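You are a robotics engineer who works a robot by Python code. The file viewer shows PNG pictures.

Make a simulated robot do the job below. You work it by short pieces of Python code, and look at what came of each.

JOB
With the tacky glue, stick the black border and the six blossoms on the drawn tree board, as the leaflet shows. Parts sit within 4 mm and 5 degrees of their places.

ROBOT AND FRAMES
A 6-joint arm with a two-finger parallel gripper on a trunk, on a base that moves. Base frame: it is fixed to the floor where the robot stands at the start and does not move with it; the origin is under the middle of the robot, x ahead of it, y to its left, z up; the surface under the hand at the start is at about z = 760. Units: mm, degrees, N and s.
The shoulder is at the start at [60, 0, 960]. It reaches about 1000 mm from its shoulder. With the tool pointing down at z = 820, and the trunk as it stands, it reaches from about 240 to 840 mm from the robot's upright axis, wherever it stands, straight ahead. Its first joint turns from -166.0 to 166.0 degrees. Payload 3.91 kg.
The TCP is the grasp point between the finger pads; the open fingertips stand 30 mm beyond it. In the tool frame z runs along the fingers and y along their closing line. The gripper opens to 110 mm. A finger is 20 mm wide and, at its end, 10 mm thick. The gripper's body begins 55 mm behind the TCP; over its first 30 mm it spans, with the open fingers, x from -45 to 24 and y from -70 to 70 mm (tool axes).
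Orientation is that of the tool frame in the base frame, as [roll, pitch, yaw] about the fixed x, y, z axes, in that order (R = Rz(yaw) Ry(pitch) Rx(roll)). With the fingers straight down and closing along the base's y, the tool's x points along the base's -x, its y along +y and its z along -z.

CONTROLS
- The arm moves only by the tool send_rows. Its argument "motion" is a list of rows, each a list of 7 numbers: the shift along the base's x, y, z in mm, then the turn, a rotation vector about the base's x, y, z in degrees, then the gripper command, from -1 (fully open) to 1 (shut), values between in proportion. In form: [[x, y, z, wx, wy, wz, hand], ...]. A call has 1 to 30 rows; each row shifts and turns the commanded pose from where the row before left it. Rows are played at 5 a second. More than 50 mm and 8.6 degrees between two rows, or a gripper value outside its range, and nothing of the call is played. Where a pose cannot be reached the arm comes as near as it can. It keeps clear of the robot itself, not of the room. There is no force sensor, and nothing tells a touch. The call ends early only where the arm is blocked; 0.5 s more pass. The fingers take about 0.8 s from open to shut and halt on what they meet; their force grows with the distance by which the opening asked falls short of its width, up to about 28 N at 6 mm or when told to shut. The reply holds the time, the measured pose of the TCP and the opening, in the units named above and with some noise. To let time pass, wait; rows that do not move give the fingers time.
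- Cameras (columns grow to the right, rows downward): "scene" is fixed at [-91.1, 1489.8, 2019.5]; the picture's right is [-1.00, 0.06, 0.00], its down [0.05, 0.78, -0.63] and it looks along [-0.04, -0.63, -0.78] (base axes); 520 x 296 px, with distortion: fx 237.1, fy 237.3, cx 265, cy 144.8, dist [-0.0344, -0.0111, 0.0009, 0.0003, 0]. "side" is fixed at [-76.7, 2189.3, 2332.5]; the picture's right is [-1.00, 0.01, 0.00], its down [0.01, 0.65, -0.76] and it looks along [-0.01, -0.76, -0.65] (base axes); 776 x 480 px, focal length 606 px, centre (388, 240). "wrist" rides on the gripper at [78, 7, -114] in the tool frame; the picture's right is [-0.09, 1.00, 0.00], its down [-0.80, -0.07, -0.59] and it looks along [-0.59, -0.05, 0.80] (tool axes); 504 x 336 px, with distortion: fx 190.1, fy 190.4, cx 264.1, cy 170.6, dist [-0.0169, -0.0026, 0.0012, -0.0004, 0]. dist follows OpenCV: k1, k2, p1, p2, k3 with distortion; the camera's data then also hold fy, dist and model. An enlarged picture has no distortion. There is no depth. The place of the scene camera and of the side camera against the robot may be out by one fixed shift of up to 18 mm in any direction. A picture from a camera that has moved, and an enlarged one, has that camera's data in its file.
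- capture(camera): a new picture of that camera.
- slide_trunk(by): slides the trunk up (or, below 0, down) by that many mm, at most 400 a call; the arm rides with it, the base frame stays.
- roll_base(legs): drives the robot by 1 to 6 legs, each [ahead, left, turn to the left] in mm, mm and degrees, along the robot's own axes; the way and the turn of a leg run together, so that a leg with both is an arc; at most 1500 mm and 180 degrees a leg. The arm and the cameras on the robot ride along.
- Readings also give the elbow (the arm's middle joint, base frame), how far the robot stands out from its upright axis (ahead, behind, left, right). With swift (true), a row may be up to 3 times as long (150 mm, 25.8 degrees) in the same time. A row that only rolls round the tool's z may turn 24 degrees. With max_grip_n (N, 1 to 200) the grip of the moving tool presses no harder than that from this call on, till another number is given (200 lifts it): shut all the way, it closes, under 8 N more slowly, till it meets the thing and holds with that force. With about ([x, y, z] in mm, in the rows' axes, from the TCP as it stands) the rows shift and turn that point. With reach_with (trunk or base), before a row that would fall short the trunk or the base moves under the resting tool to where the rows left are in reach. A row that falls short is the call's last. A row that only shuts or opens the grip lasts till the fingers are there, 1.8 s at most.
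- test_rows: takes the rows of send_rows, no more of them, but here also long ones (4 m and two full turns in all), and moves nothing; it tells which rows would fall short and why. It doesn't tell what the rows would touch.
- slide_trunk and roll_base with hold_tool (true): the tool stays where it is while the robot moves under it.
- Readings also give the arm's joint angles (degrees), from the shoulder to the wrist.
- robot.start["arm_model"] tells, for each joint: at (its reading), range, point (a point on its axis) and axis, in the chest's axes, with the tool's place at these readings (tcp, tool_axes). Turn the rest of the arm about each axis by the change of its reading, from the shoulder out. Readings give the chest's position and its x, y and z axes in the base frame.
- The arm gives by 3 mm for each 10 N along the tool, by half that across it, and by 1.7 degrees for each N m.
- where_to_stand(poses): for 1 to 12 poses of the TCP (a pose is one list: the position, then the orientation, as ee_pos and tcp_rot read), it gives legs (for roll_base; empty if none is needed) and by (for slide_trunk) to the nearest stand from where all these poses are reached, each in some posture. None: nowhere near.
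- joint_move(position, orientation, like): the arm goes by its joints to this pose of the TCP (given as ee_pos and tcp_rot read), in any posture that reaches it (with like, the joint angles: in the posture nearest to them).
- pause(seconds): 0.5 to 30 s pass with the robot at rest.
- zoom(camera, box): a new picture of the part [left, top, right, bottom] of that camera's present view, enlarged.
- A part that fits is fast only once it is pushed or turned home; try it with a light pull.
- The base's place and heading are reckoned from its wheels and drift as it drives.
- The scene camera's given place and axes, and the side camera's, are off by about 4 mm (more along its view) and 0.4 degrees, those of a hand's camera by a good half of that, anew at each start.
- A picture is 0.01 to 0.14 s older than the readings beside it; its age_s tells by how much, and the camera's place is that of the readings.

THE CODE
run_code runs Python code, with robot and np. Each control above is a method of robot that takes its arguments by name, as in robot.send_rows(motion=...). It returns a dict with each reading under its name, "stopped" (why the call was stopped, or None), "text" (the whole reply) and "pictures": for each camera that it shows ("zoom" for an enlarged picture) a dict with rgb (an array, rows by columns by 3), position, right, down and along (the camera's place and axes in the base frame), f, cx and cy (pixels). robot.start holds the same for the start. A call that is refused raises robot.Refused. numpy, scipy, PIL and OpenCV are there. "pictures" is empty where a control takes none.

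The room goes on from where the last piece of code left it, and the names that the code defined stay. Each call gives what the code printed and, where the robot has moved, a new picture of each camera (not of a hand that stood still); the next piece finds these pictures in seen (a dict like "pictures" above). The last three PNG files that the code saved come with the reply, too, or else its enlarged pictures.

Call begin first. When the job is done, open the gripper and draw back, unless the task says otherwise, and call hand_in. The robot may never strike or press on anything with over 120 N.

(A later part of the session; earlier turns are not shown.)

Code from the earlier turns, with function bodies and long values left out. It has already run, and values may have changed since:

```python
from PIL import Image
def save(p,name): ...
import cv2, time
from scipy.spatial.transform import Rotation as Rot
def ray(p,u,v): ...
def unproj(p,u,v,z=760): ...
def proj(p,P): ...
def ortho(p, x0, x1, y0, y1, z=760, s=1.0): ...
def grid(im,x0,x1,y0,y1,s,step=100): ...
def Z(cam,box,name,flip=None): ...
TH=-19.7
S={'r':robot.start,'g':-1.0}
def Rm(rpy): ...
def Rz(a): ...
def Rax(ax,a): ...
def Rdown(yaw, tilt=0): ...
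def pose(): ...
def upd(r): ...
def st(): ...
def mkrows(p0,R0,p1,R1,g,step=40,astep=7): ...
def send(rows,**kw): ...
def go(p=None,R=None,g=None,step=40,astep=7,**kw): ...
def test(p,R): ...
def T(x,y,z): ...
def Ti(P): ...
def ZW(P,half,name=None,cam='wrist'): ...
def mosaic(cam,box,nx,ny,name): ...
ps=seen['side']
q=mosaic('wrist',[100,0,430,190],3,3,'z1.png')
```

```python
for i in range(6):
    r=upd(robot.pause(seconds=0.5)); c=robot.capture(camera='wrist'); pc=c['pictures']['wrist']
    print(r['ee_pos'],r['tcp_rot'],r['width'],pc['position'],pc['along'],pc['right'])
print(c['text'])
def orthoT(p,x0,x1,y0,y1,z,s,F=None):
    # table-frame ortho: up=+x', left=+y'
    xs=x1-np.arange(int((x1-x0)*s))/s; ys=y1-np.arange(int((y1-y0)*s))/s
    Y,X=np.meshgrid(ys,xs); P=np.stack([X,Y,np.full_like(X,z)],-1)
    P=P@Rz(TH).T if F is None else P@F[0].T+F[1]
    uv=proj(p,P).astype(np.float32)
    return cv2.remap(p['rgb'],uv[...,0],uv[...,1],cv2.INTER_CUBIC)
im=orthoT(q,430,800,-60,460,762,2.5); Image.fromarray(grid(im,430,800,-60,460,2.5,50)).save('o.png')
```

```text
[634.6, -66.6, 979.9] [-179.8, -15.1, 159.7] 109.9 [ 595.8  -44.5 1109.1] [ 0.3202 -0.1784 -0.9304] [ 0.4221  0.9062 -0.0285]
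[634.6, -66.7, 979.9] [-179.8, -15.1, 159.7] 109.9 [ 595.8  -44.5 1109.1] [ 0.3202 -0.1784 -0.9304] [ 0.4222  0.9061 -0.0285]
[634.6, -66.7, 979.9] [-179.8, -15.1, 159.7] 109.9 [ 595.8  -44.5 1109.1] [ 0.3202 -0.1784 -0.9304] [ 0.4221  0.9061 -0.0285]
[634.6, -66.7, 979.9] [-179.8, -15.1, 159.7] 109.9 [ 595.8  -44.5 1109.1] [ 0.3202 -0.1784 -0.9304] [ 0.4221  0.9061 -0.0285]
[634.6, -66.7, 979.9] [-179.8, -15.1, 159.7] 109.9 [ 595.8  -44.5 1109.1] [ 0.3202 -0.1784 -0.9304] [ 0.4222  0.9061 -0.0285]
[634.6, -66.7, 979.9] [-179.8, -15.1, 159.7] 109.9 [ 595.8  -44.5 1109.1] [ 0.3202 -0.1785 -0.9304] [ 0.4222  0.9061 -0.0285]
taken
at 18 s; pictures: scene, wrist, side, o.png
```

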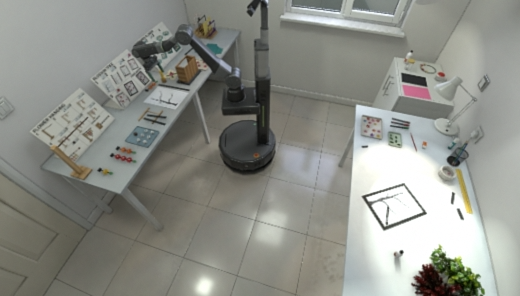

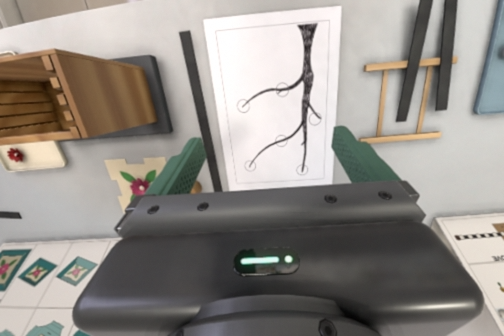

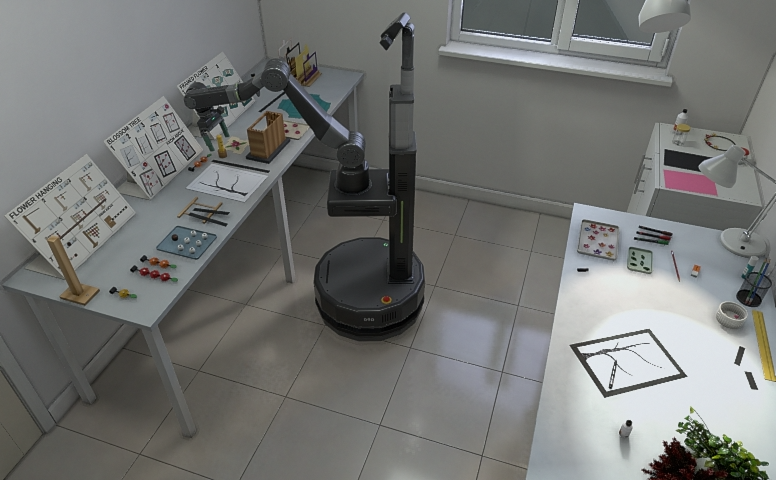

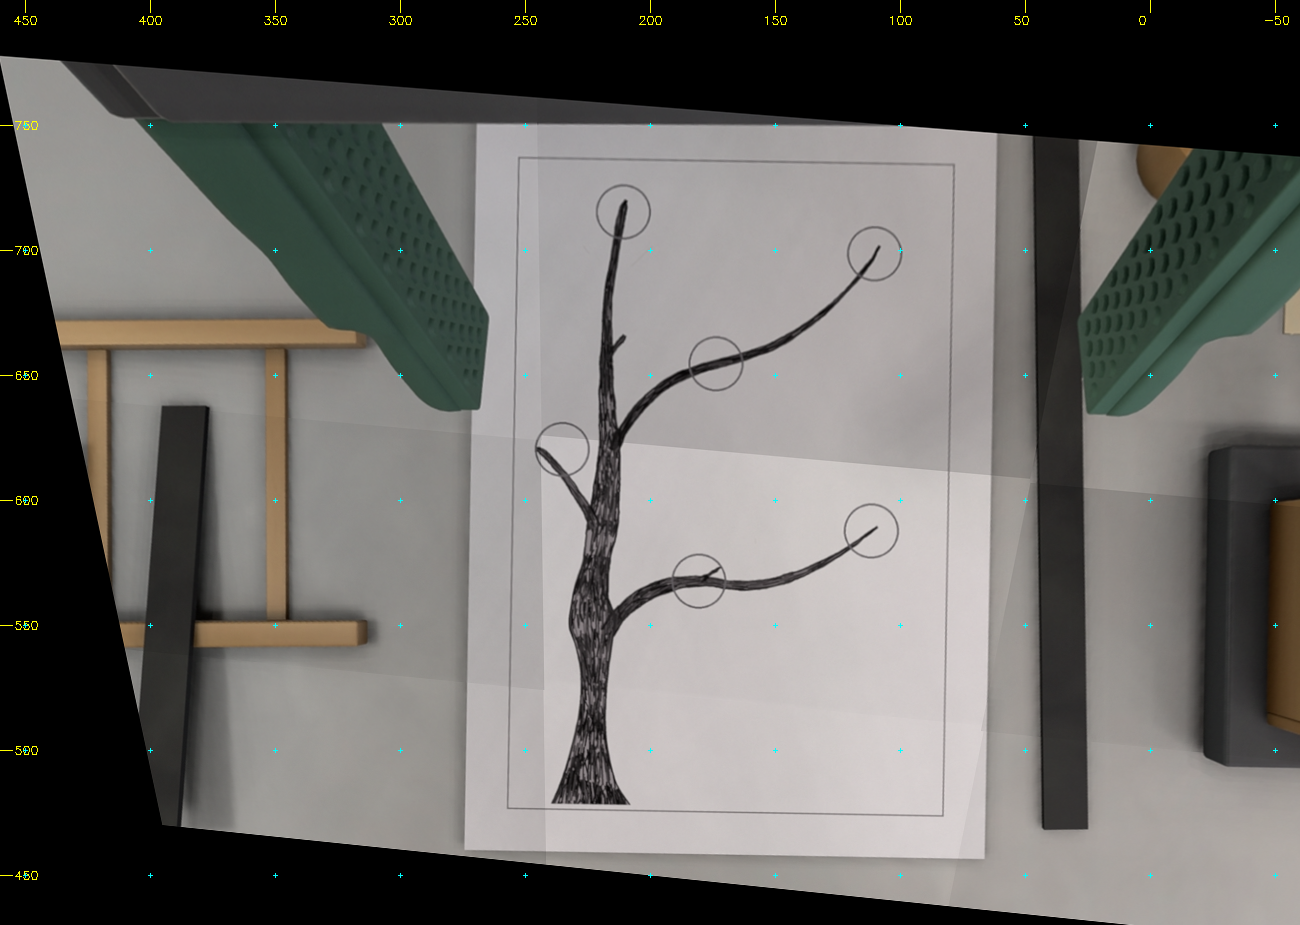

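```python
from scipy import ndimage as ndi
from scipy.optimize import least_squares
CIR=np.array([(715.4,210.6),(698.6,110.2),(654.6,173.7),(620.6,235.1),(587.8,111.5),(567.6,180.5)])
COR=np.array([(737.2,252.4),(734.2,78.4),(476.8,257.0),(473.8,82.8)])
# mask of the wrist picture that is free of the hand (open fingers)
def freemask():
    m=np.zeros((336,504),np.uint8); m[:]=1
    cv2.fillPoly(m,[np.array([(110,336),(110,200),(140,190),(190,132),(210,135),(208,165),(196,188),(345,180),(328,150),(330,122),(350,122),(400,175),(425,180),(504,280),(504,336)])],0)
    return m
FM=freemask()
def fitring(p,c,z,R=10.7,search=5):
    s=6; h=R+search+3
    im=orthoT(p,c[0]-h,c[0]+h,c[1]-h,c[1]+h,z,s).astype(np.float32).mean(2)
    bg=ndi.grey_closing(im,size=(13,13)); d=(bg-im)/(bg+1)
    n=int((R+1.5)*s); yy,xx=np.mgrid[-n:n+1,-n:n+1]; t=np.exp(-((np.hypot(xx,yy)/s-R)/0.5)**2).astype(np.float32)
    sc=cv2.matchTemplate(np.minimum(d,0.25).astype(np.float32),t,cv2.TM_CCOEFF_NORMED)
    _,mx,_,loc=cv2.minMaxLoc(sc); u0,v0=loc[0]+n,loc[1]+n
    a=np.radians(np.arange(0,360,4)); rs=np.arange(R-1.6,R+1.6,0.05)*s
    pr=ndi.map_coordinates(ndi.gaussian_filter(im,1),[v0+np.outer(np.sin(a),rs),u0+np.outer(np.cos(a),rs)],order=1)
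    k=pr.argmin(1); ok=(k>5)&(k<len(rs)-6)&(np.abs(pr[:,0]-pr[:,-1])<0.12*pr.max(1))
    if ok.sum()<35: return None
    pu=u0+rs[k]*np.cos(a); pv=v0+rs[k]*np.sin(a)
    f=least_squares(lambda x:np.hypot(pu[ok]-x[0],pv[ok]-x[1])-x[2],[u0,v0,R*s],loss='soft_l1',f_scale=0.5)
    return np.array([c[0]+h-f.x[1]/s,c[1]+h-f.x[0]/s]),f.x[2]/s,mx
def zoomat(c,P,rad):
    # zoom on world point P with radius rad mm
    u,v=proj(c,P); dist=(np.array(P)-c['position'])@c['along']
    half=max(28,rad*c['f']/dist*1.25); hw=half*1.5
    half=min(half,167); hw=min(hw,251)
    l=min(max(u-hw,0),504-2*hw); t=min(max(v-half,0),336-2*half)
    return Z('wrist',[l,t,l+2*hw,t+2*half],None)
def visible(c,P,rad):
    for dx,dy in [(0,0),(rad,0),(-rad,0),(0,rad),(0,-rad)]:
        u,v=proj(c,np.array(P)+T(dx,dy,0))
        if not(3<u<500 and 3<v<332) or not FM[int(v),int(u)]: return False
    return True
OBS=[]
def calview(z=762):
    upd(robot.pause(seconds=0.6)); c=robot.capture(camera='wrist')['pictures']['wrist']; out=[]
    for i,cc in enumerate(CIR):
        P=T(*cc,z)
        if not visible(c,P,14): continue
        p=zoomat(c,P,20); f=fitring(p,cc,z)
        if f is None or f[2]<0.4: continue
        uv=proj(p,T(*f[0],z)); xy=(uv-[p['cx'],p['cy']])/p['f']
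        OBS.append(dict(i=i,xy=xy,pos=p['position'],Rc=np.array([p['right'],p['down'],p['along']]).T,tcp=pose(),view=len(VIEWS)))
        out.append((i,np.round(f[0]-cc,1).tolist(),round(f[1],2)))
    VIEWS.append(pose()); print(out)
VIEWS=[]
calview()
for pos,R in [((640,170,900),Rdown(TH,0)),((640,170,850),Rdown(TH,0)),((690,170,830),Rdown(TH,0)),((640,190,900),Rdown(TH+45,0)),((640,190,900),Rdown(TH+90,0)),((640,190,850),Rdown(TH+90,0))]:
    go(T(*pos),R); calview()
st()
```

```text
[(0, [0.0, 0.1], np.float64(10.61)), (1, [-0.0, 0.0], np.float64(10.6)), (2, [0.1, -0.0], np.float64(10.6)), (3, [-0.2, 0.1], np.float64(10.59)), (4, [-0.1, 0.0], np.float64(10.6)), (5, [0.2, 0.1], np.float64(10.6))]
[(0, [0.1, 0.4], np.float64(10.64)), (1, [-0.0, 0.1], np.float64(10.66)), (2, [-0.1, 0.3], np.float64(10.63)), (3, [-0.3, 0.6], np.float64(10.62)), (4, [-0.5, 0.5], np.float64(10.63)), (5, [-0.2, 0.7], np.float64(10.64))]
[(0, [0.2, 1.0], np.float64(10.6)), (1, [0.0, 1.1], np.float64(10.6)), (2, [0.3, 1.0], np.float64(10.59)), (3, [0.2, 1.0], np.float64(10.58)), (4, [0.2, 1.4], np.float64(10.59)), (5, [0.5, 1.2], np.float64(10.58))]
[(0, [0.4, 1.0], np.float64(10.61)), (2, [0.5, 1.0], np.float64(10.62)), (3, [0.3, 1.1], np.float64(10.61))]
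[(0, [-0.9, 0.3], np.float64(10.67)), (1, [-1.2, -0.2], np.float64(10.66)), (2, [-1.3, 0.1], np.float64(10.67)), (3, [-1.7, 0.5], np.float64(10.67)), (4, [-1.8, -0.0], np.float64(10.66)), (5, [-1.6, 0.2], np.float64(10.64))]
[(0, [-2.0, -2.3], np.float64(10.64)), (1, [-2.2, -2.5], np.float64(10.63)), (2, [-2.1, -2.4], np.float64(10.64)), (3, [-2.3, -2.2], np.float64(10.62)), (4, [-2.4, -2.4], np.float64(10.63)), (5, [-2.2, -2.2], np.float64(10.63))]
[(1, [-2.3, -1.3], np.float64(10.61)), (2, [-2.3, -1.5], np.float64(10.61)), (3, [-2.4, -1.5], np.float64(10.6)), (5, [-2.0, -1.5], np.float64(10.59))]
t 30.1 pos [668.3, -36.5, 848.9] rot [179.9, -0.1, -109.7] w 109.9 J [-2.8, 51.7, 0.0, 65.6, -0.1, 62.6, -67.5] base [-0.6, 0.8, -0.0] trunk [-375.0, 165.0]
at 30 s; pictures: scene, wrist, side, 125_zoom.png, 126_zoom.png, 127_zoom.png
```

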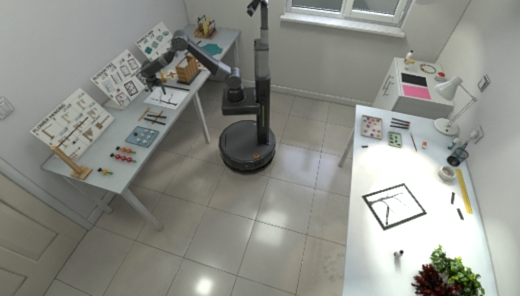

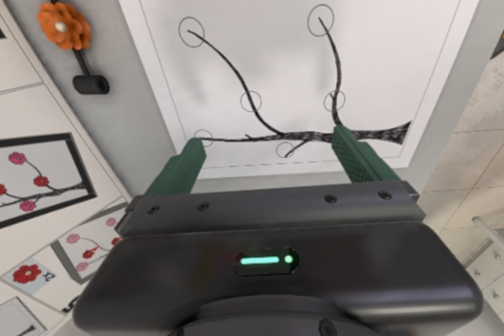

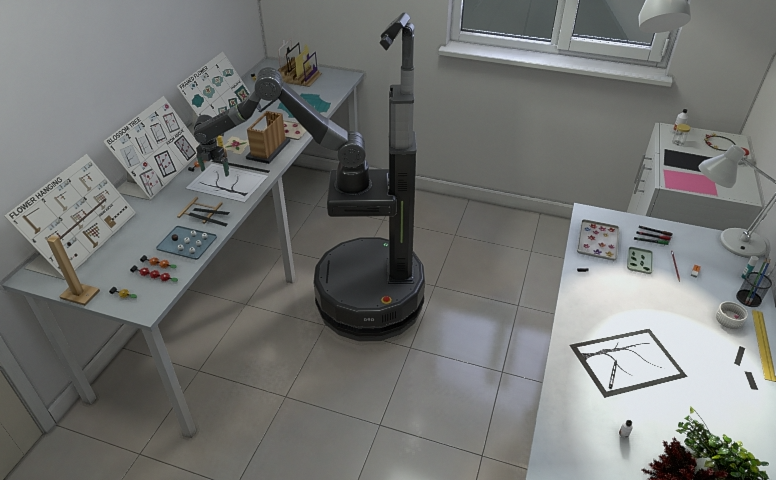

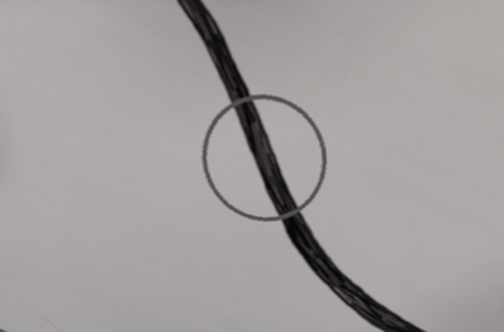

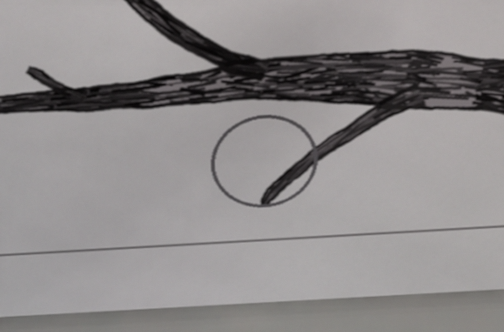

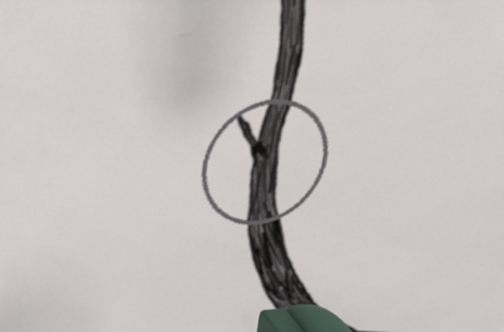

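```python
for pos,R in [((640,180,900),Rdown(TH+20,0)),((640,160,900),Rdown(TH-45,0)),((640,150,900),Rdown(TH-90,0)),((640,150,850),Rdown(TH-90,0)),((620,170,900),Rdown(TH-20,20)),((590,170,880),Rdown(TH,25)),((620,170,900),Rdown(TH,-20)),((600,170,830),Rdown(TH,0)),((620,170,950),Rdown(TH,0))]:
    go(T(*pos),R); calview()
def BA():
    def res(x):
        dR=Rot.from_rotvec(np.radians(x[:3])).as_matrix(); dt=x[3:6]; z=x[6]; pts=x[7:19].reshape(6,2); out=[]
        for o in OBS:
            Rc=o['Rc']@dR; c=o['pos']+o['Rc']@dt
            Q=Rc.T@(T(*pts[o['i']],z)-c); out+=list((Q[:2]/Q[2]-o['xy'])*Q[2])
        return np.array(out)
    f=least_squares(res,np.r_[np.zeros(6),762,CIR.ravel()]); return f
f=BA(); print(np.round(f.x,2), 'rms',np.sqrt(np.mean(f.fun**2)))
cov=np.linalg.inv(f.jac.T@f.jac)*np.mean(f.fun**2); print(np.round(np.sqrt(np.diag(cov))[:9],2))
rr=f.fun.reshape(-1,2)
for v in range(len(VIEWS)):
    m=[k for k,o in enumerate(OBS) if o['view']==v]
    if m: print(v,np.round(rr[m].mean(0),2))
Image.fromarray(np.zeros((8,8,3),np.uint8)).save('blank.png')
```

```text
[(0, [-0.6, 2.2], np.float64(10.62)), (2, [-0.6, 2.0], np.float64(10.62)), (3, [-0.9, 2.2], np.float64(10.61)), (4, [-0.8, 2.1], np.float64(10.61)), (5, [-0.6, 2.2], np.float64(10.62))]
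[(0, [2.0, -0.0], np.float64(10.63)), (1, [1.9, -0.3], np.float64(10.64)), (2, [1.9, -0.2], np.float64(10.64)), (3, [1.6, 0.0], np.float64(10.64)), (4, [1.6, -0.4], np.float64(10.66)), (5, [1.7, -0.1], np.float64(10.64))]
[(0, [3.4, -0.8], np.float64(10.64)), (1, [3.0, -1.1], np.float64(10.64)), (2, [3.2, -0.9], np.float64(10.63)), (3, [3.0, -0.6], np.float64(10.65)), (4, [2.7, -0.9], np.float64(10.65)), (5, [3.0, -0.6], np.float64(10.62))]
[(0, [2.9, -0.8], np.float64(10.58)), (1, [2.8, -0.7], np.float64(10.59)), (2, [3.1, -0.8], np.float64(10.57)), (3, [3.1, -0.9], np.float64(10.57)), (4, [3.1, -0.5], np.float64(10.58)), (5, [3.4, -0.7], np.float64(10.56))]
[(0, [2.3, 0.3], np.float64(10.67)), (1, [2.1, -0.2], np.float64(10.66)), (2, [1.9, 0.1], np.float64(10.65)), (3, [1.6, 0.4], np.float64(10.63)), (4, [1.5, 0.1], np.float64(10.65))]
[(0, [2.3, 1.3], np.float64(10.64)), (1, [2.0, 1.0], np.float64(10.64)), (2, [2.0, 1.1], np.float64(10.64)), (3, [1.8, 1.4], np.float64(10.64)), (4, [1.6, 1.3], np.float64(10.62)), (5, [1.9, 1.3], np.float64(10.64))]
[(2, [-0.1, 0.6], np.float64(10.62)), (3, [-0.4, 0.6], np.float64(10.6)), (4, [-0.3, 0.6], np.float64(10.61)), (5, [-0.1, 0.7], np.float64(10.6))]
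[(2, [-0.9, 1.3], np.float64(10.56)), (4, [-0.8, 1.9], np.float64(10.54)), (5, [-0.3, 1.5], np.float64(10.53))]
[(0, [0.8, -0.5], np.float64(10.58)), (1, [0.7, -0.3], np.float64(10.59)), (2, [0.9, -0.5], np.float64(10.57)), (3, [0.9, -0.6], np.float64(10.57)), (4, [0.9, -0.1], np.float64(10.58)), (5, [1.3, -0.2], np.float64(10.57))]
[ 2.6000e-01  4.7000e-01  2.0000e-02 -4.3800e+00  3.1200e+00 -1.6000e+00
  7.6474e+02  7.1591e+02  2.0943e+02  6.9916e+02  1.0883e+02  6.5513e+02
  1.7220e+02  6.2079e+02  2.3367e+02  5.8831e+02  1.0988e+02  5.6814e+02
  1.7888e+02] rms 0.46890617611660146
[0.07 0.07 0.11 0.35 0.42 0.46 0.35 0.26 0.22]
0 [-0.03 -0.03]
1 [0.42 0.41]
2 [ 0.06 -0.13]
3 [ 0.44 -0.46]
4 [-0.14  0.03]
5 [-0.25  0.75]
6 [-0.04 -0.55]
7 [-1.46 -0.26]
8 [ 0.45 -0.25]
9 [-0.17  0.49]
10 [0.15 0.3 ]
11 [0.35 0.05]
12 [-0.31 -0.29]
13 [-0.03 -0.43]
14 [-0.22  0.64]
15 [ 0.69 -0.55]
at 51 s; pictures: scene, wrist, side, blank.png
```

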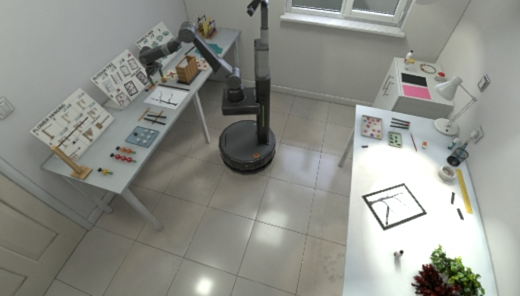

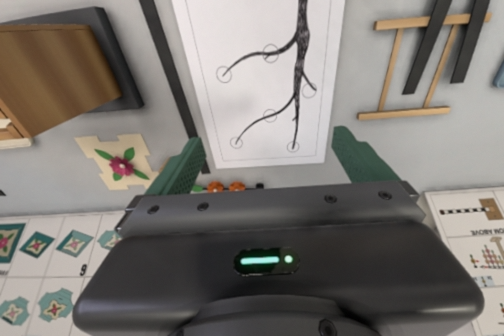

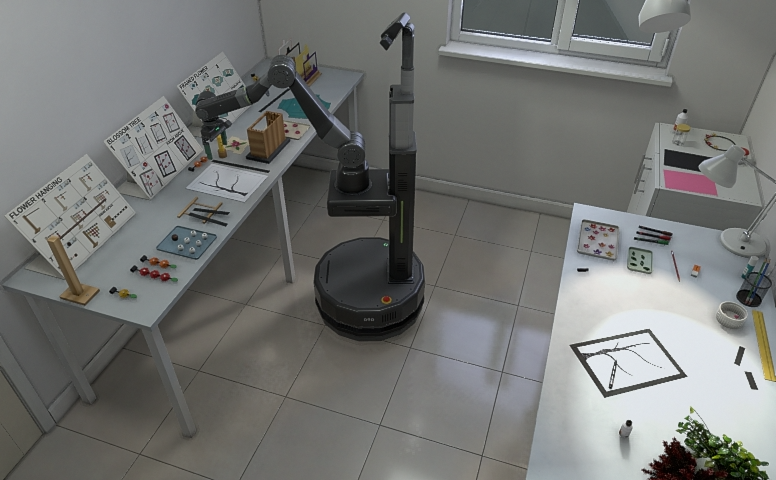

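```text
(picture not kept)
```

```python
HE={'dR':Rot.from_rotvec(np.radians(f.x[:3])).as_matrix(),'dt':f.x[3:6].copy()}
def fix(p):
    if p.get('fixed'): return p
    q=dict(p); Rc=np.array([p['right'],p['down'],p['along']]).T
    q['raw']=(np.array(p['position']),Rc)
    q['position']=np.array(p['position'])+Rc@HE['dt']; R2=Rc@HE['dR']
    q['right'],q['down'],q['along']=R2[:,0],R2[:,1],R2[:,2]; q['fixed']=True; q['tcp']=pose()
    return q
def cap(cam='wrist'):
    p=robot.capture(camera=cam)['pictures'][cam]
    return fix(p) if cam=='wrist' else p
def Z(cam,box,name=None,flip=None):
    r=robot.zoom(camera=cam,box=[int(round(b)) for b in box]); p=r['pictures']['zoom']
    if cam=='wrist': p=fix(p)
    if name: show(p,name,cam=='wrist')
    return p
def show(p,name,flip=True,pts=None,k=1,lines=None):
    im=p['rgb'].copy()
    if k!=1: im=cv2.resize(im,None,fx=k,fy=k,interpolation=cv2.INTER_CUBIC)
    f=lambda P:tuple(int(round(a)) for a in (proj(p,P)+0.5)*k-0.5)
    for P in (pts if pts is not None else []): cv2.drawMarker(im,f(P),(255,255,0),0,9,1)
    for L in (lines if lines is not None else []):
        for a,b in zip(L[:-1],L[1:]): cv2.line(im,f(a),f(b),(0,255,255),1,cv2.LINE_AA)
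    Image.fromarray(im[::-1,::-1] if flip else im).save(name)
def W2G(w): return float(np.clip(1-2*w/110,-1,1))
def grip(w,n=5,**kw):
    S['g']=W2G(w); return send([[0,0,0,0,0,0,S['g']]]*n,**kw)
def tool(x,y,z):
    p,R=pose(); return p+R@np.array([x,y,z],float)
def tippts():
    w=S['r']['width']/2
    return [tool(x,sg*y,30) for x in(-10,10) for sg in(-1,1) for y in (w,w+10)]
p=Z('wrist',[170,100,380,190]); show(p,'z1.png',pts=tippts(),k=2)
grip(20); st()
p=Z('wrist',[210,100,330,180]); show(p,'z2.png',pts=tippts(),k=2)
```

```text
t 52.7 pos [641.1, -49.2, 950.1] rot [-179.6, -0.1, 160.3] w 19.6 J [-1.7, 42.0, 0.0, 65.8, -0.4, 72.3, 21.4] base [-0.6, 0.8, -0.0] trunk [-375.0, 165.0]
at 53 s; pictures: scene, wrist, side, z1.png, z2.png
```

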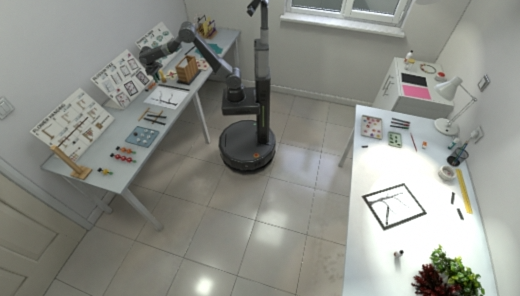

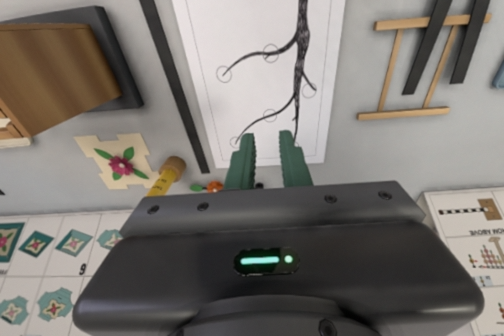

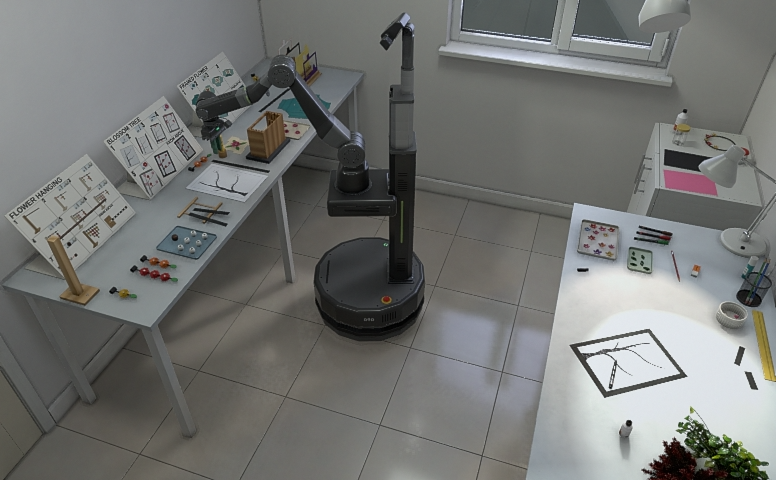

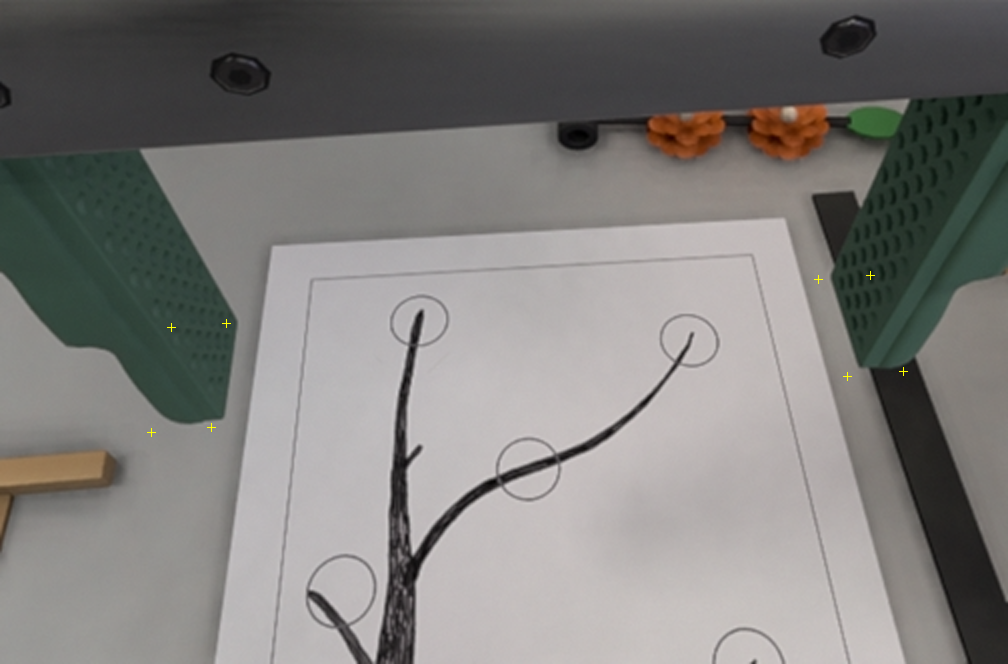

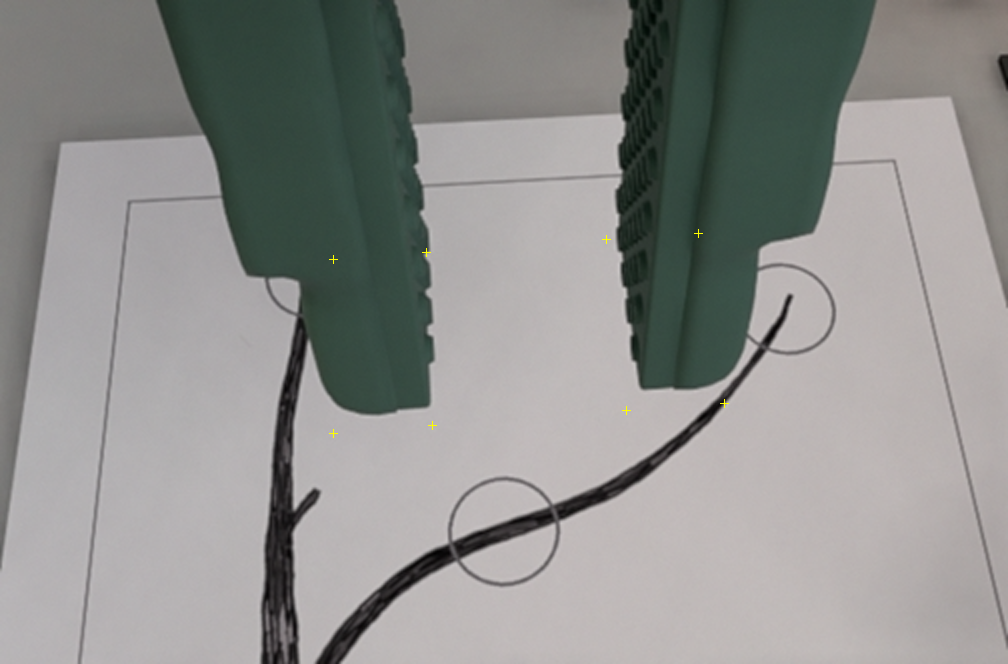

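```python
seenv=set()
for o in OBS:
    if o['view'] in seenv: continue
    seenv.add(o['view']); p0,R0=o['tcp']; print(o['view'],np.round(R0.T@(o['pos']-p0),2),np.round(R0.T@o['Rc'][:,2],4))
ims=[]
for w in (0,20,50,80):
    grip(w,6); print(S['r']['width'])
    p=Z('wrist',[190,110,340,170]); show(p,'t.png',pts=tippts(),k=2); ims.append(np.array(Image.open('t.png')))
Image.fromarray(np.vstack([np.hstack(ims[:2]),np.hstack(ims[2:])])).save('z1.png')
```

```text
0 [  76.23    6.96 -113.28] [-0.5921 -0.0534  0.8041]
1 [  77.34    7.4  -115.84] [-0.5924 -0.0557  0.8036]
2 [  77.48    7.84 -113.07] [-0.5942 -0.0516  0.8027]
3 [  76.85    7.65 -115.49] [-0.5921 -0.0547  0.804 ]
4 [  77.29    6.41 -115.01] [-0.593  -0.0511  0.8035]
5 [  77.85    5.85 -114.15] [-0.5921 -0.0524  0.8042]
6 [  77.01    7.96 -114.65] [-0.5922 -0.0519  0.804 ]
7 [  77.21    7.75 -114.11] [-0.5917 -0.0517  0.8046]
8 [  77.11    6.62 -114.87] [-0.593  -0.0541  0.8034]
9 [  79.04    7.   -114.95] [-0.5925 -0.0533  0.8038]
10 [  76.95    7.28 -116.15] [-0.5906 -0.0496  0.8054]
11 [  77.42    5.39 -113.64] [-0.596  -0.0513  0.8013]
12 [  76.58    6.71 -113.5 ] [-0.594  -0.0503  0.8029]
13 [  77.45    7.16 -114.92] [-0.5915 -0.0509  0.8047]
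14 [  77.73    6.16 -114.03] [-0.5929 -0.0512  0.8036]
15 [  76.54    5.92 -112.07] [-0.5926 -0.0563  0.8035]
0.0
20.0
50.1
80.1
at 60 s; pictures: scene, wrist, side, t.png
```

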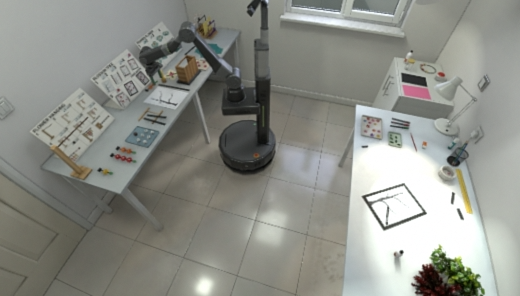

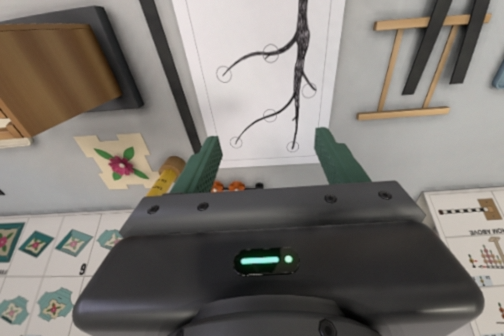

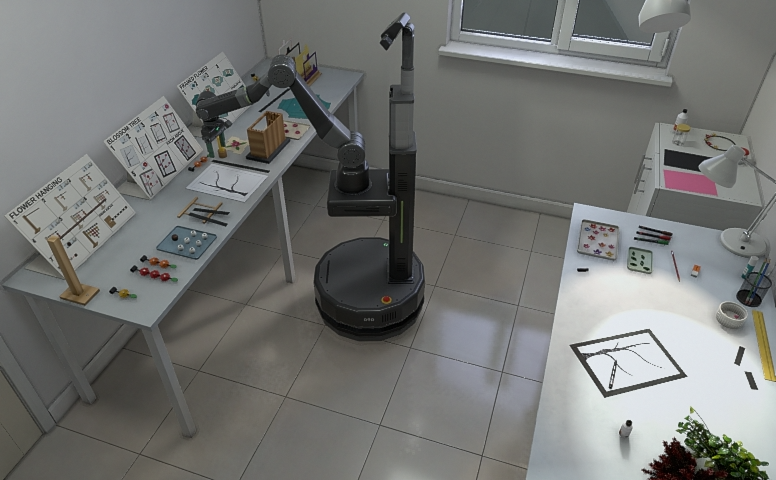

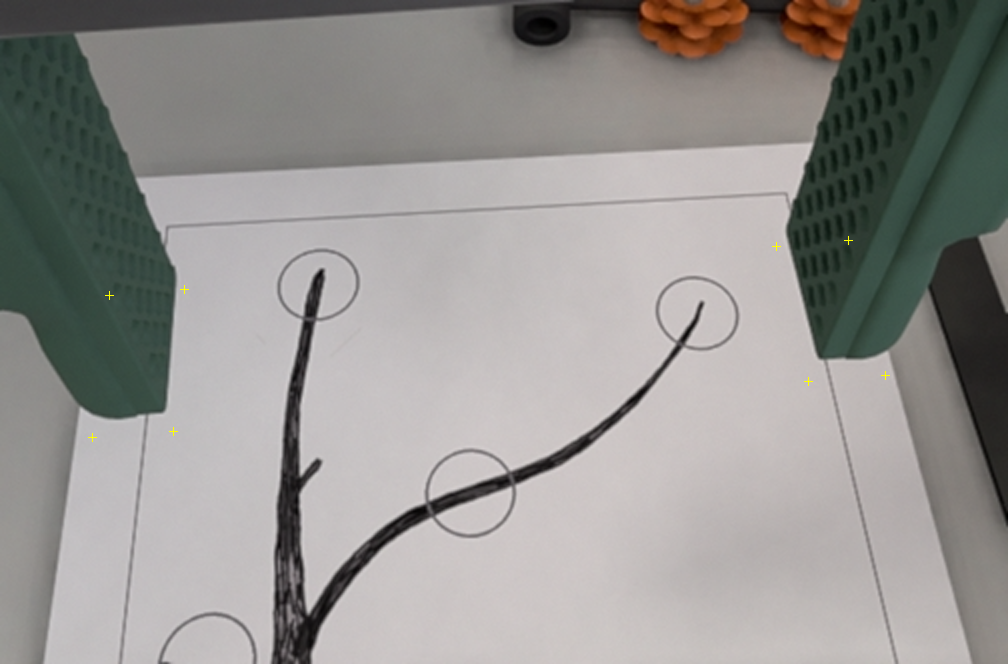

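```python
def rep(r):
    pc=r['pictures']['wrist'] if 'wrist' in r['pictures'] else robot.capture(camera='wrist')['pictures']['wrist']
    print(r['ee_pos'],r['tcp_rot'],pc['position'],pc['along'],r['joint angles'])
for i in range(5):
    r=send([[0,0,0,0,0,0,S['g']]]*2); rep(r)
print()
for d in (-1,-1,-1,-1,-1,1,1,1,1,1):
    r=send([[0,0,d,0,0,0,S['g']],[0,0,0,0,0,0,S['g']]]); rep(r)
print()
for d in (-1,-1,-1,1,1,1):
    r=send([[0,d,0,0,0,0,S['g']],[0,0,0,0,0,0,S['g']]]); rep(r)
```

```text
[640.9, -49.6, 948.4] [-179.6, 0.0, 160.3] [ 571.   -16.  1065.1] [ 0.5375 -0.2543 -0.8041] [-1.7, 41.9, 0.0, 65.9, -0.4, 72.3, 21.4]
[640.9, -49.6, 948.4] [-179.6, 0.0, 160.3] [ 571.   -16.  1065.1] [ 0.5375 -0.2543 -0.8041] [-1.7, 41.9, 0.0, 65.9, -0.4, 72.2, 21.4]
[640.9, -49.6, 948.3] [-179.6, 0.0, 160.3] [ 571.   -16.  1065.1] [ 0.5374 -0.2543 -0.8041] [-1.7, 41.9, 0.0, 65.9, -0.4, 72.3, 21.4]
[640.9, -49.6, 948.3] [-179.6, 0.0, 160.3] [ 571.   -16.  1065.1] [ 0.5374 -0.2543 -0.8041] [-1.7, 41.9, 0.0, 65.9, -0.4, 72.3, 21.4]
[640.9, -49.6, 948.3] [-179.6, 0.0, 160.3] [ 571.   -16.  1065.1] [ 0.5374 -0.2543 -0.8041] [-1.7, 41.9, 0.0, 65.9, -0.4, 72.3, 21.4]

[641.3, -49.8, 948.3] [-179.6, 0.0, 160.3] [ 569.4  -17.  1063. ] [ 0.5392 -0.2541 -0.8029] [-1.7, 42.0, 0.0, 66.0, -0.4, 72.1, 21.4]
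[640.5, -49.0, 947.8] [-179.6, 0.0, 160.3] [ 569.9  -17.1 1061.8] [ 0.5387 -0.254  -0.8033] [-1.7, 42.0, 0.0, 66.0, -0.4, 72.0, 21.4]
[640.7, -48.8, 947.5] [-179.6, 0.0, 160.3] [ 569.4  -16.  1061.1] [ 0.5384 -0.2551 -0.8031] [-1.7, 42.1, 0.0, 66.1, -0.4, 71.9, 21.4]
[640.2, -49.8, 946.5] [-179.6, 0.0, 160.3] [ 569.2  -17.  1059.8] [ 0.5379 -0.253  -0.8041] [-1.7, 42.1, 0.0, 66.2, -0.4, 71.8, 21.4]
[641.4, -48.9, 946.4] [-179.6, 0.0, 160.3] [ 569.8  -16.8 1059.7] [ 0.5373 -0.253  -0.8045] [-1.7, 42.1, 0.0, 66.3, -0.4, 71.7, 21.4]
[641.3, -49.0, 946.2] [-179.6, 0.0, 160.3] [ 569.8  -16.8 1059.5] [ 0.5371 -0.253  -0.8046] [-1.7, 42.1, 0.0, 66.3, -0.4, 71.7, 21.4]
[639.8, -48.5, 946.6] [-179.6, 0.0, 160.3] [ 569.6  -15.3 1061.2] [ 0.5381 -0.2536 -0.8038] [-1.7, 42.0, 0.0, 66.2, -0.4, 71.9, 21.4]
[642.2, -49.8, 948.7] [-179.6, -0.1, 160.3] [ 570.   -16.2 1062.4] [ 0.5377 -0.2521 -0.8045] [-1.7, 42.1, 0.0, 65.9, -0.4, 72.2, 21.4]
[642.0, -49.8, 949.1] [-179.6, 0.0, 160.3] [ 569.8  -16.1 1062.8] [ 0.5378 -0.2521 -0.8044] [-1.7, 42.0, 0.0, 65.9, -0.4, 72.2, 21.4]
[641.3, -49.2, 949.2] [-179.6, 0.0, 160.3] [ 570.6  -16.5 1064. ] [ 0.5369 -0.2527 -0.8049] [-1.7, 41.9, 0.0, 65.8, -0.4, 72.4, 21.4]

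[639.5, -50.6, 950.9] [-179.6, 0.0, 160.3] [ 570.6  -16.3 1064.3] [ 0.5379 -0.2545 -0.8037] [-1.6, 41.9, 0.0, 65.8, -0.4, 72.4, 21.3]
[639.9, -51.5, 949.6] [-179.6, 0.0, 160.3] [ 571.2  -19.2 1063.4] [ 0.5373 -0.2525 -0.8047] [-1.5, 41.9, 0.0, 65.9, -0.4, 72.3, 21.2]
[639.9, -51.5, 949.5] [-179.6, 0.0, 160.3] [ 571.2  -19.1 1063.3] [ 0.5371 -0.2526 -0.8048] [-1.5, 41.9, 0.0, 65.9, -0.4, 72.3, 21.2]
[639.9, -51.5, 949.6] [-179.6, 0.0, 160.3] [ 571.2  -19.1 1063.3] [ 0.5371 -0.2526 -0.8048] [-1.5, 41.9, 0.0, 65.9, -0.4, 72.3, 21.2]
[640.9, -49.1, 951.2] [-179.6, 0.0, 160.3] [ 570.5  -17.9 1063.9] [ 0.5383 -0.2522 -0.8041] [-1.6, 41.9, 0.0, 65.9, -0.4, 72.3, 21.4]
[640.8, -48.9, 950.1] [-179.6, 0.0, 160.3] [ 570.9  -15.3 1065. ] [ 0.5386 -0.2513 -0.8042] [-1.8, 41.9, 0.0, 65.9, -0.4, 72.3, 21.5]
at 71 s; pictures: scene, wrist, side
```

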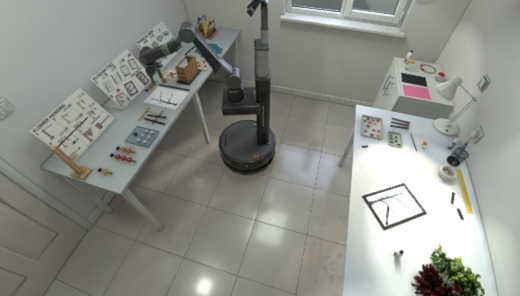

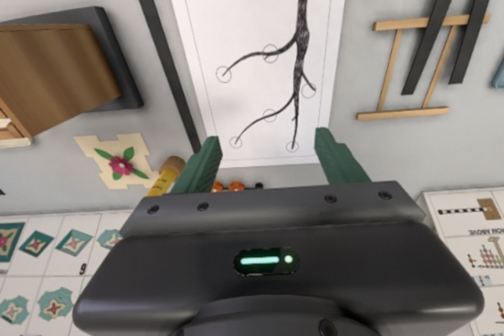

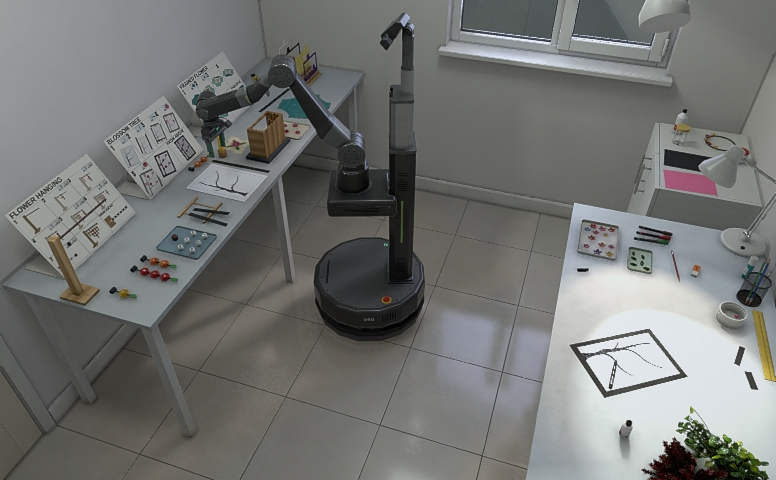

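```python
FO=[]
for box,w,pts in [([170,100,380,190],109.9,[(10,1,223,417),(-10,1,236,320),(10,-1,860,366),(-10,-1,833,275)]),([210,100,330,180],19.6,[(10,1,430,405),(10,-1,641,388)]),([190,110,340,170],80.1,[(10,1,165,411),(-10,1,175,270),(10,-1,819,358),(-10,-1,788,230)])]:
    p=Z('wrist',box); H,W=p['rgb'].shape[:2]
    for x,sg,u,v in pts:
        uu=(2*W-1-u+0.5)/2-0.5; vv=(2*H-1-v+0.5)/2-0.5
        FO.append((x,sg,w,np.array([(uu-p['cx'])/p['f'],(vv-p['cy'])/p['f']])))
vs={}
for o in OBS: vs[o['view']]=o
C0=np.array([77.6,6.9,-114.3]); RC0=Rot.from_matrix(np.array([o['tcp'][1].T@o['Rc'] for o in vs.values()])).mean().as_matrix()
print(np.round(RC0.T,4))
def res2(x,usef=1):
    dR=Rot.from_rotvec(np.radians(x[:3])).as_matrix(); dt=x[3:6]; z=x[6]; pts=x[7:19].reshape(6,2); stud,hw=x[19:21]; nz=x[21:].reshape(-1,6); out=[]
    for o in OBS:
        n=nz[o['view']]
        Rc=Rot.from_rotvec(np.radians(n[3:])).as_matrix()@o['Rc']; c=o['pos']+n[:3]+Rc@dt; Rc=Rc@dR
        Q=Rc.T@(T(*pts[o['i']],z)-c); out+=list((Q[:2]/Q[2]-o['xy'])*Q[2]/0.07)
    for v,o in vs.items():
        n=nz[v]; out+=list(n[:3]/0.55)+list(n[3:]/0.07)
        out+=list((o['pos']+n[:3]-(o['tcp'][0]+o['tcp'][1]@C0))/0.85)
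    for x_,sg,w,xy in FO:
        Q=(RC0@dR).T@(np.array([np.sign(x_)*hw,sg*(w/2+stud),30])-(C0+RC0@dt)); out+=list(usef*(Q[:2]/Q[2]-xy)*Q[2]/0.3)
    out+=[(stud-1)/1,(hw-10)/1]
    return np.array(out)
for usef in (0,1):
    f2=least_squares(res2,np.r_[f.x,1,10,np.zeros(6*len(VIEWS))],args=(usef,)); cov=np.linalg.inv(f2.jac.T@f2.jac)
    np.set_printoptions(suppress=True,linewidth=160)
    print(np.round(f2.x[:21],2),'chi',np.sqrt(np.mean(f2.fun**2))); print(np.round(np.sqrt(np.diag(cov))[:9],2)); print(np.round(f2.fun[-22:]*0.3,2))
    print('cam in tool',C0+RC0@f2.x[3:6])
```

```text
[[-8.760e-02  9.962e-01  5.000e-04]
 [-8.007e-01 -7.010e-02 -5.950e-01]
 [-5.927e-01 -5.250e-02  8.037e-01]]
[  0.05   0.19  -0.13  -3.01   1.77  -1.9  763.26 716.16 209.62 699.49 108.56 655.15 172.22 620.56 233.94 588.04 109.59 567.73 178.89   1.    10.  ] chi 0.5407032433879265
[0.04 0.1  0.11 0.3  0.51 0.74 0.8  0.32 0.32]
[ 0. -0. -0.  0.  0. -0.  0. -0.  0. -0. -0. -0.  0. -0.  0. -0. -0. -0.  0.  0.  0.  0.]
cam in tool [  77.5750877     3.8801718  -116.88203096]
[  0.05   0.19  -0.12  -2.89   1.34  -1.31 762.73 716.1  209.64 699.42 108.65 655.13 172.28 620.58 233.96 588.05 109.71 567.77 178.96   0.89   9.62] chi 0.5603171345080803
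[0.04 0.07 0.08 0.22 0.17 0.47 0.46 0.31 0.24]
[ 0.06  0.03 -0.12  0.2   0.03 -0.17  0.33 -0.09  0.03  0.05 -0.07  0.01  0.16  0.15  0.01 -0.44 -0.19 -0.05  0.02  0.19 -0.03 -0.11]
cam in tool [  77.55844273    3.99256141 -116.15356307]
at 71 s; pictures: 260_zoom.png, 261_zoom.png, 262_zoom.png
```

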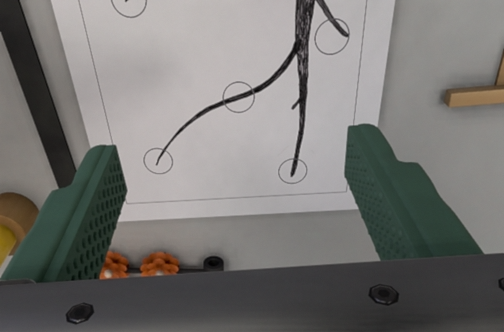

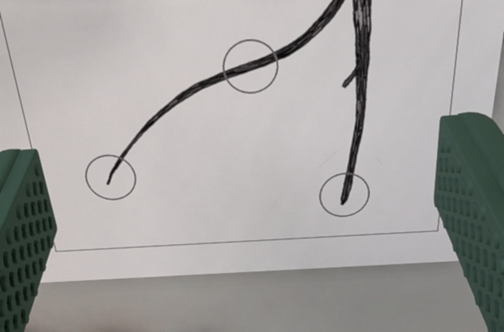

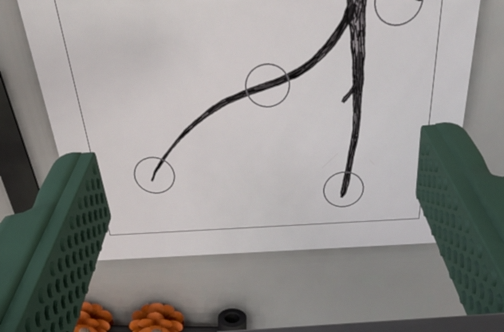

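```python
HE={'dR':Rot.from_rotvec(np.radians(f2.x[:3])).as_matrix(),'dt':f2.x[3:6].copy()}
CT=C0+RC0@HE['dt']; RCT=RC0@HE['dR']
CIR0=f2.x[7:19].reshape(6,2).copy()
def fuse(pc):
    r=S['r']; pe=np.array(r['ee_pos'],float); Re=Rm(r['tcp_rot'])
    Rc=np.array([pc['right'],pc['down'],pc['along']]).T
    R=Rot.from_matrix(np.array([Re,Re,Rc@RC0.T])).mean().as_matrix()
    p=0.7*(np.array(pc['position'])-R@C0)+0.3*pe
    return p,R
def upd(r):
    if 'ee_pos' in r:
        S['r']=r
        pc=r['pictures']['wrist'] if 'wrist' in r['pictures'] else robot.capture(camera='wrist')['pictures']['wrist']
        S['pose']=fuse(pc)
    if r.get('stopped'): print('STOPPED',r['stopped'])
    return r
def pose(): return S['pose'][0].copy(),S['pose'][1].copy()
def fix(p):
    if p.get('fixed'): return p
    q=dict(p); p0,R0=fuse(p); R2=R0@RCT
    q['position']=p0+R0@CT; q['right'],q['down'],q['along']=R2[:,0],R2[:,1],R2[:,2]; q['fixed']=True; q['tcp']=(p0,R0)
    return q
def st():
    r=S['r']; p,R=pose(); e=Rot.from_matrix(Rz(-TH)@R@np.diag([-1.,1,-1])).as_euler('xyz',degrees=True)
    print('t',r['clock'],'T',np.round(Ti(p),1),'rpy',np.round(e,1),'w',r['width'],'J',r['joint angles'],'base',np.round(Ti(r['robot x, y, heading'][:2]+[0])[:2],1),r['robot x, y, heading'][2],'trunk',r['trunk travel left (down, up)'])
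def wait(s=0.5): return upd(robot.pause(seconds=s))
wait()
go(T(480,150,1060),Rdown(TH),g=W2G(80)); st()
r=upd(robot.roll_base(legs=[[0,0,TH],[100,-380,0]])); print(r['text']); st()
```

```text
t 72.6 T [ 479.5  149.5 1059.9] rpy [ 0.2 -0.2  0.1] w 80.1 J [-5.7, 18.8, 0.0, 82.0, 0.1, 78.8, 25.3] base [-0.8  0.6] -0.0 trunk [-375.0, 165.0]
clock: 76.1
ee_pos: [434.5, -574.2, 1059.6]
tcp_rot: [179.8, 0.0, 140.9]
width: 80.1
joint angles: [-5.7, 19.0, 0.0, 81.9, 0.1, 79.0, 25.2]
elbow: [115.2, -428.3, 1381.7]
trunk travel left (down, up): [-375.0, 165.0]
robot x, y, heading: [-34.7, -388.9, -19.5]
stands out: [550.0, 280.0, 280.0, 280.0]
chest position: [-31.9, -387.6, 960.1]
chest axes: [[0.9429, -0.333, -0.0006], [0.333, 0.9429, -0.0004], [0.0007, 0.0002, 1.0]]
t 76.1 T [ 603.1 -394.3 1059.4] rpy [  0.2   0.  -19.4] w 80.1 J [-5.7, 19.0, 0.0, 81.9, 0.1, 79.0, 25.2] base [  98.4 -377.8] -19.5 trunk [-375.0, 165.0]
at 76 s; pictures: scene, wrist, side
```

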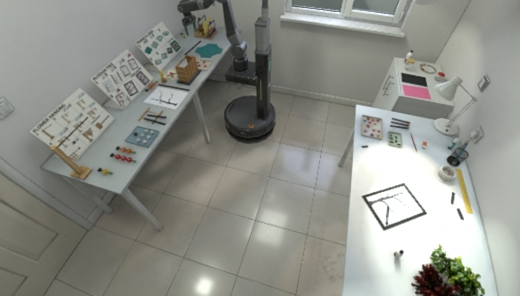

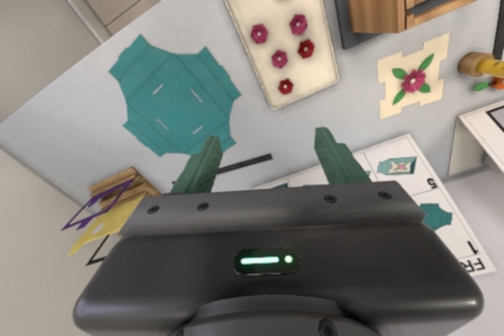

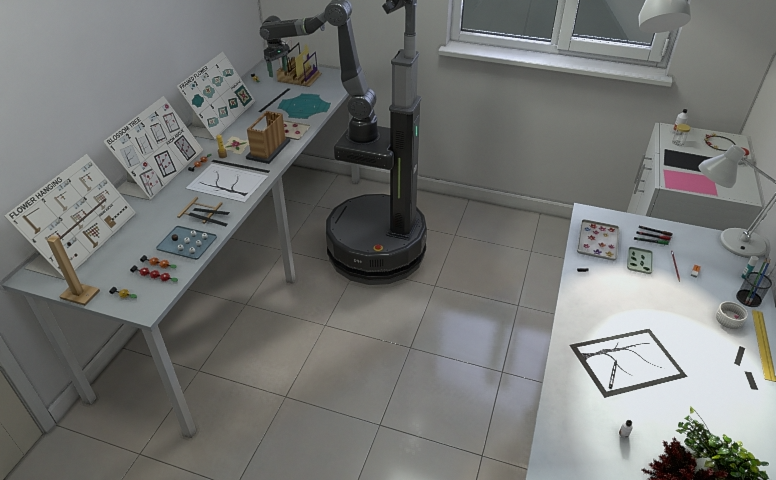

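```python
def mosaic(box,nx,ny,name=None,cam='wrist'):
    l,t,rr,b=box; w=(rr-l)/nx; h=(b-t)/ny
    ps=[Z(cam,[max(0,l+i*w-1),max(0,t+j*h-1),l+(i+1)*w,t+(j+1)*h],None) for i in range(nx) for j in range(ny)]
    c=cap(cam); k=ps[0]['f']/c['f']
    W=int((rr-l)*k); H=int((b-t)*k); out=np.zeros((H,W,3),np.uint8)
    cx=(c['cx']-l)*k; cy=(c['cy']-t)*k; f=c['f']*k
    U,V=np.meshgrid(np.arange(W),np.arange(H)); x=(U-cx)/f; y=(V-cy)/f
    done=np.zeros((H,W),bool)
    for p in ps:
        u=(p['cx']+p['f']*x).astype(np.float32); v=(p['cy']+p['f']*y).astype(np.float32)
        m=(u>=0)&(u<=p['rgb'].shape[1]-1)&(v>=0)&(v<=p['rgb'].shape[0]-1)
        im=cv2.remap(p['rgb'],u,v,cv2.INTER_LINEAR).astype(np.float32)
        ov=m&done
        if ov.sum()>200: im*=out[ov].mean(0)/im[ov].mean(0)
        out[m&~done]=np.clip(im,0,255)[m&~done]; done|=m
    q=dict(ps[0]); q.update(rgb=out,f=f,cx=cx,cy=cy)
    if name: show(q,name,cam=='wrist')
    return q
def O(q,x0,x1,y0,y1,z,s,name='o.png',step=50,lines=None):
    im=grid(orthoT(q,x0,x1,y0,y1,z,s),x0,x1,y0,y1,s,step)
    for L in (lines or []):
        pts=np.array([[(y1-a[1])*s,(x1-a[0])*s] for a in L]); cv2.polylines(im,[np.round(pts*16).astype(np.int32)],False,(255,60,60),1,cv2.LINE_AA,4)
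    Image.fromarray(im).save(name)
go(T(720,-640,980),Rdown(TH-75)); wait(); st()
q=mosaic([120,0,410,190],3,3,'z1.png')
O(q,600,900,-900,-400,762,2.5)
```

```text
t 79.3 T [ 721.5 -641.1  980.5] rpy [ -0.3  -0.  -74.7] w 80.1 J [19.4, 44.9, 0.0, 55.2, -0.2, 80.0, 55.5] base [  98.5 -377.8] -19.5 trunk [-375.0, 165.0]
at 79 s; pictures: scene, wrist, side, z1.png, o.png
```

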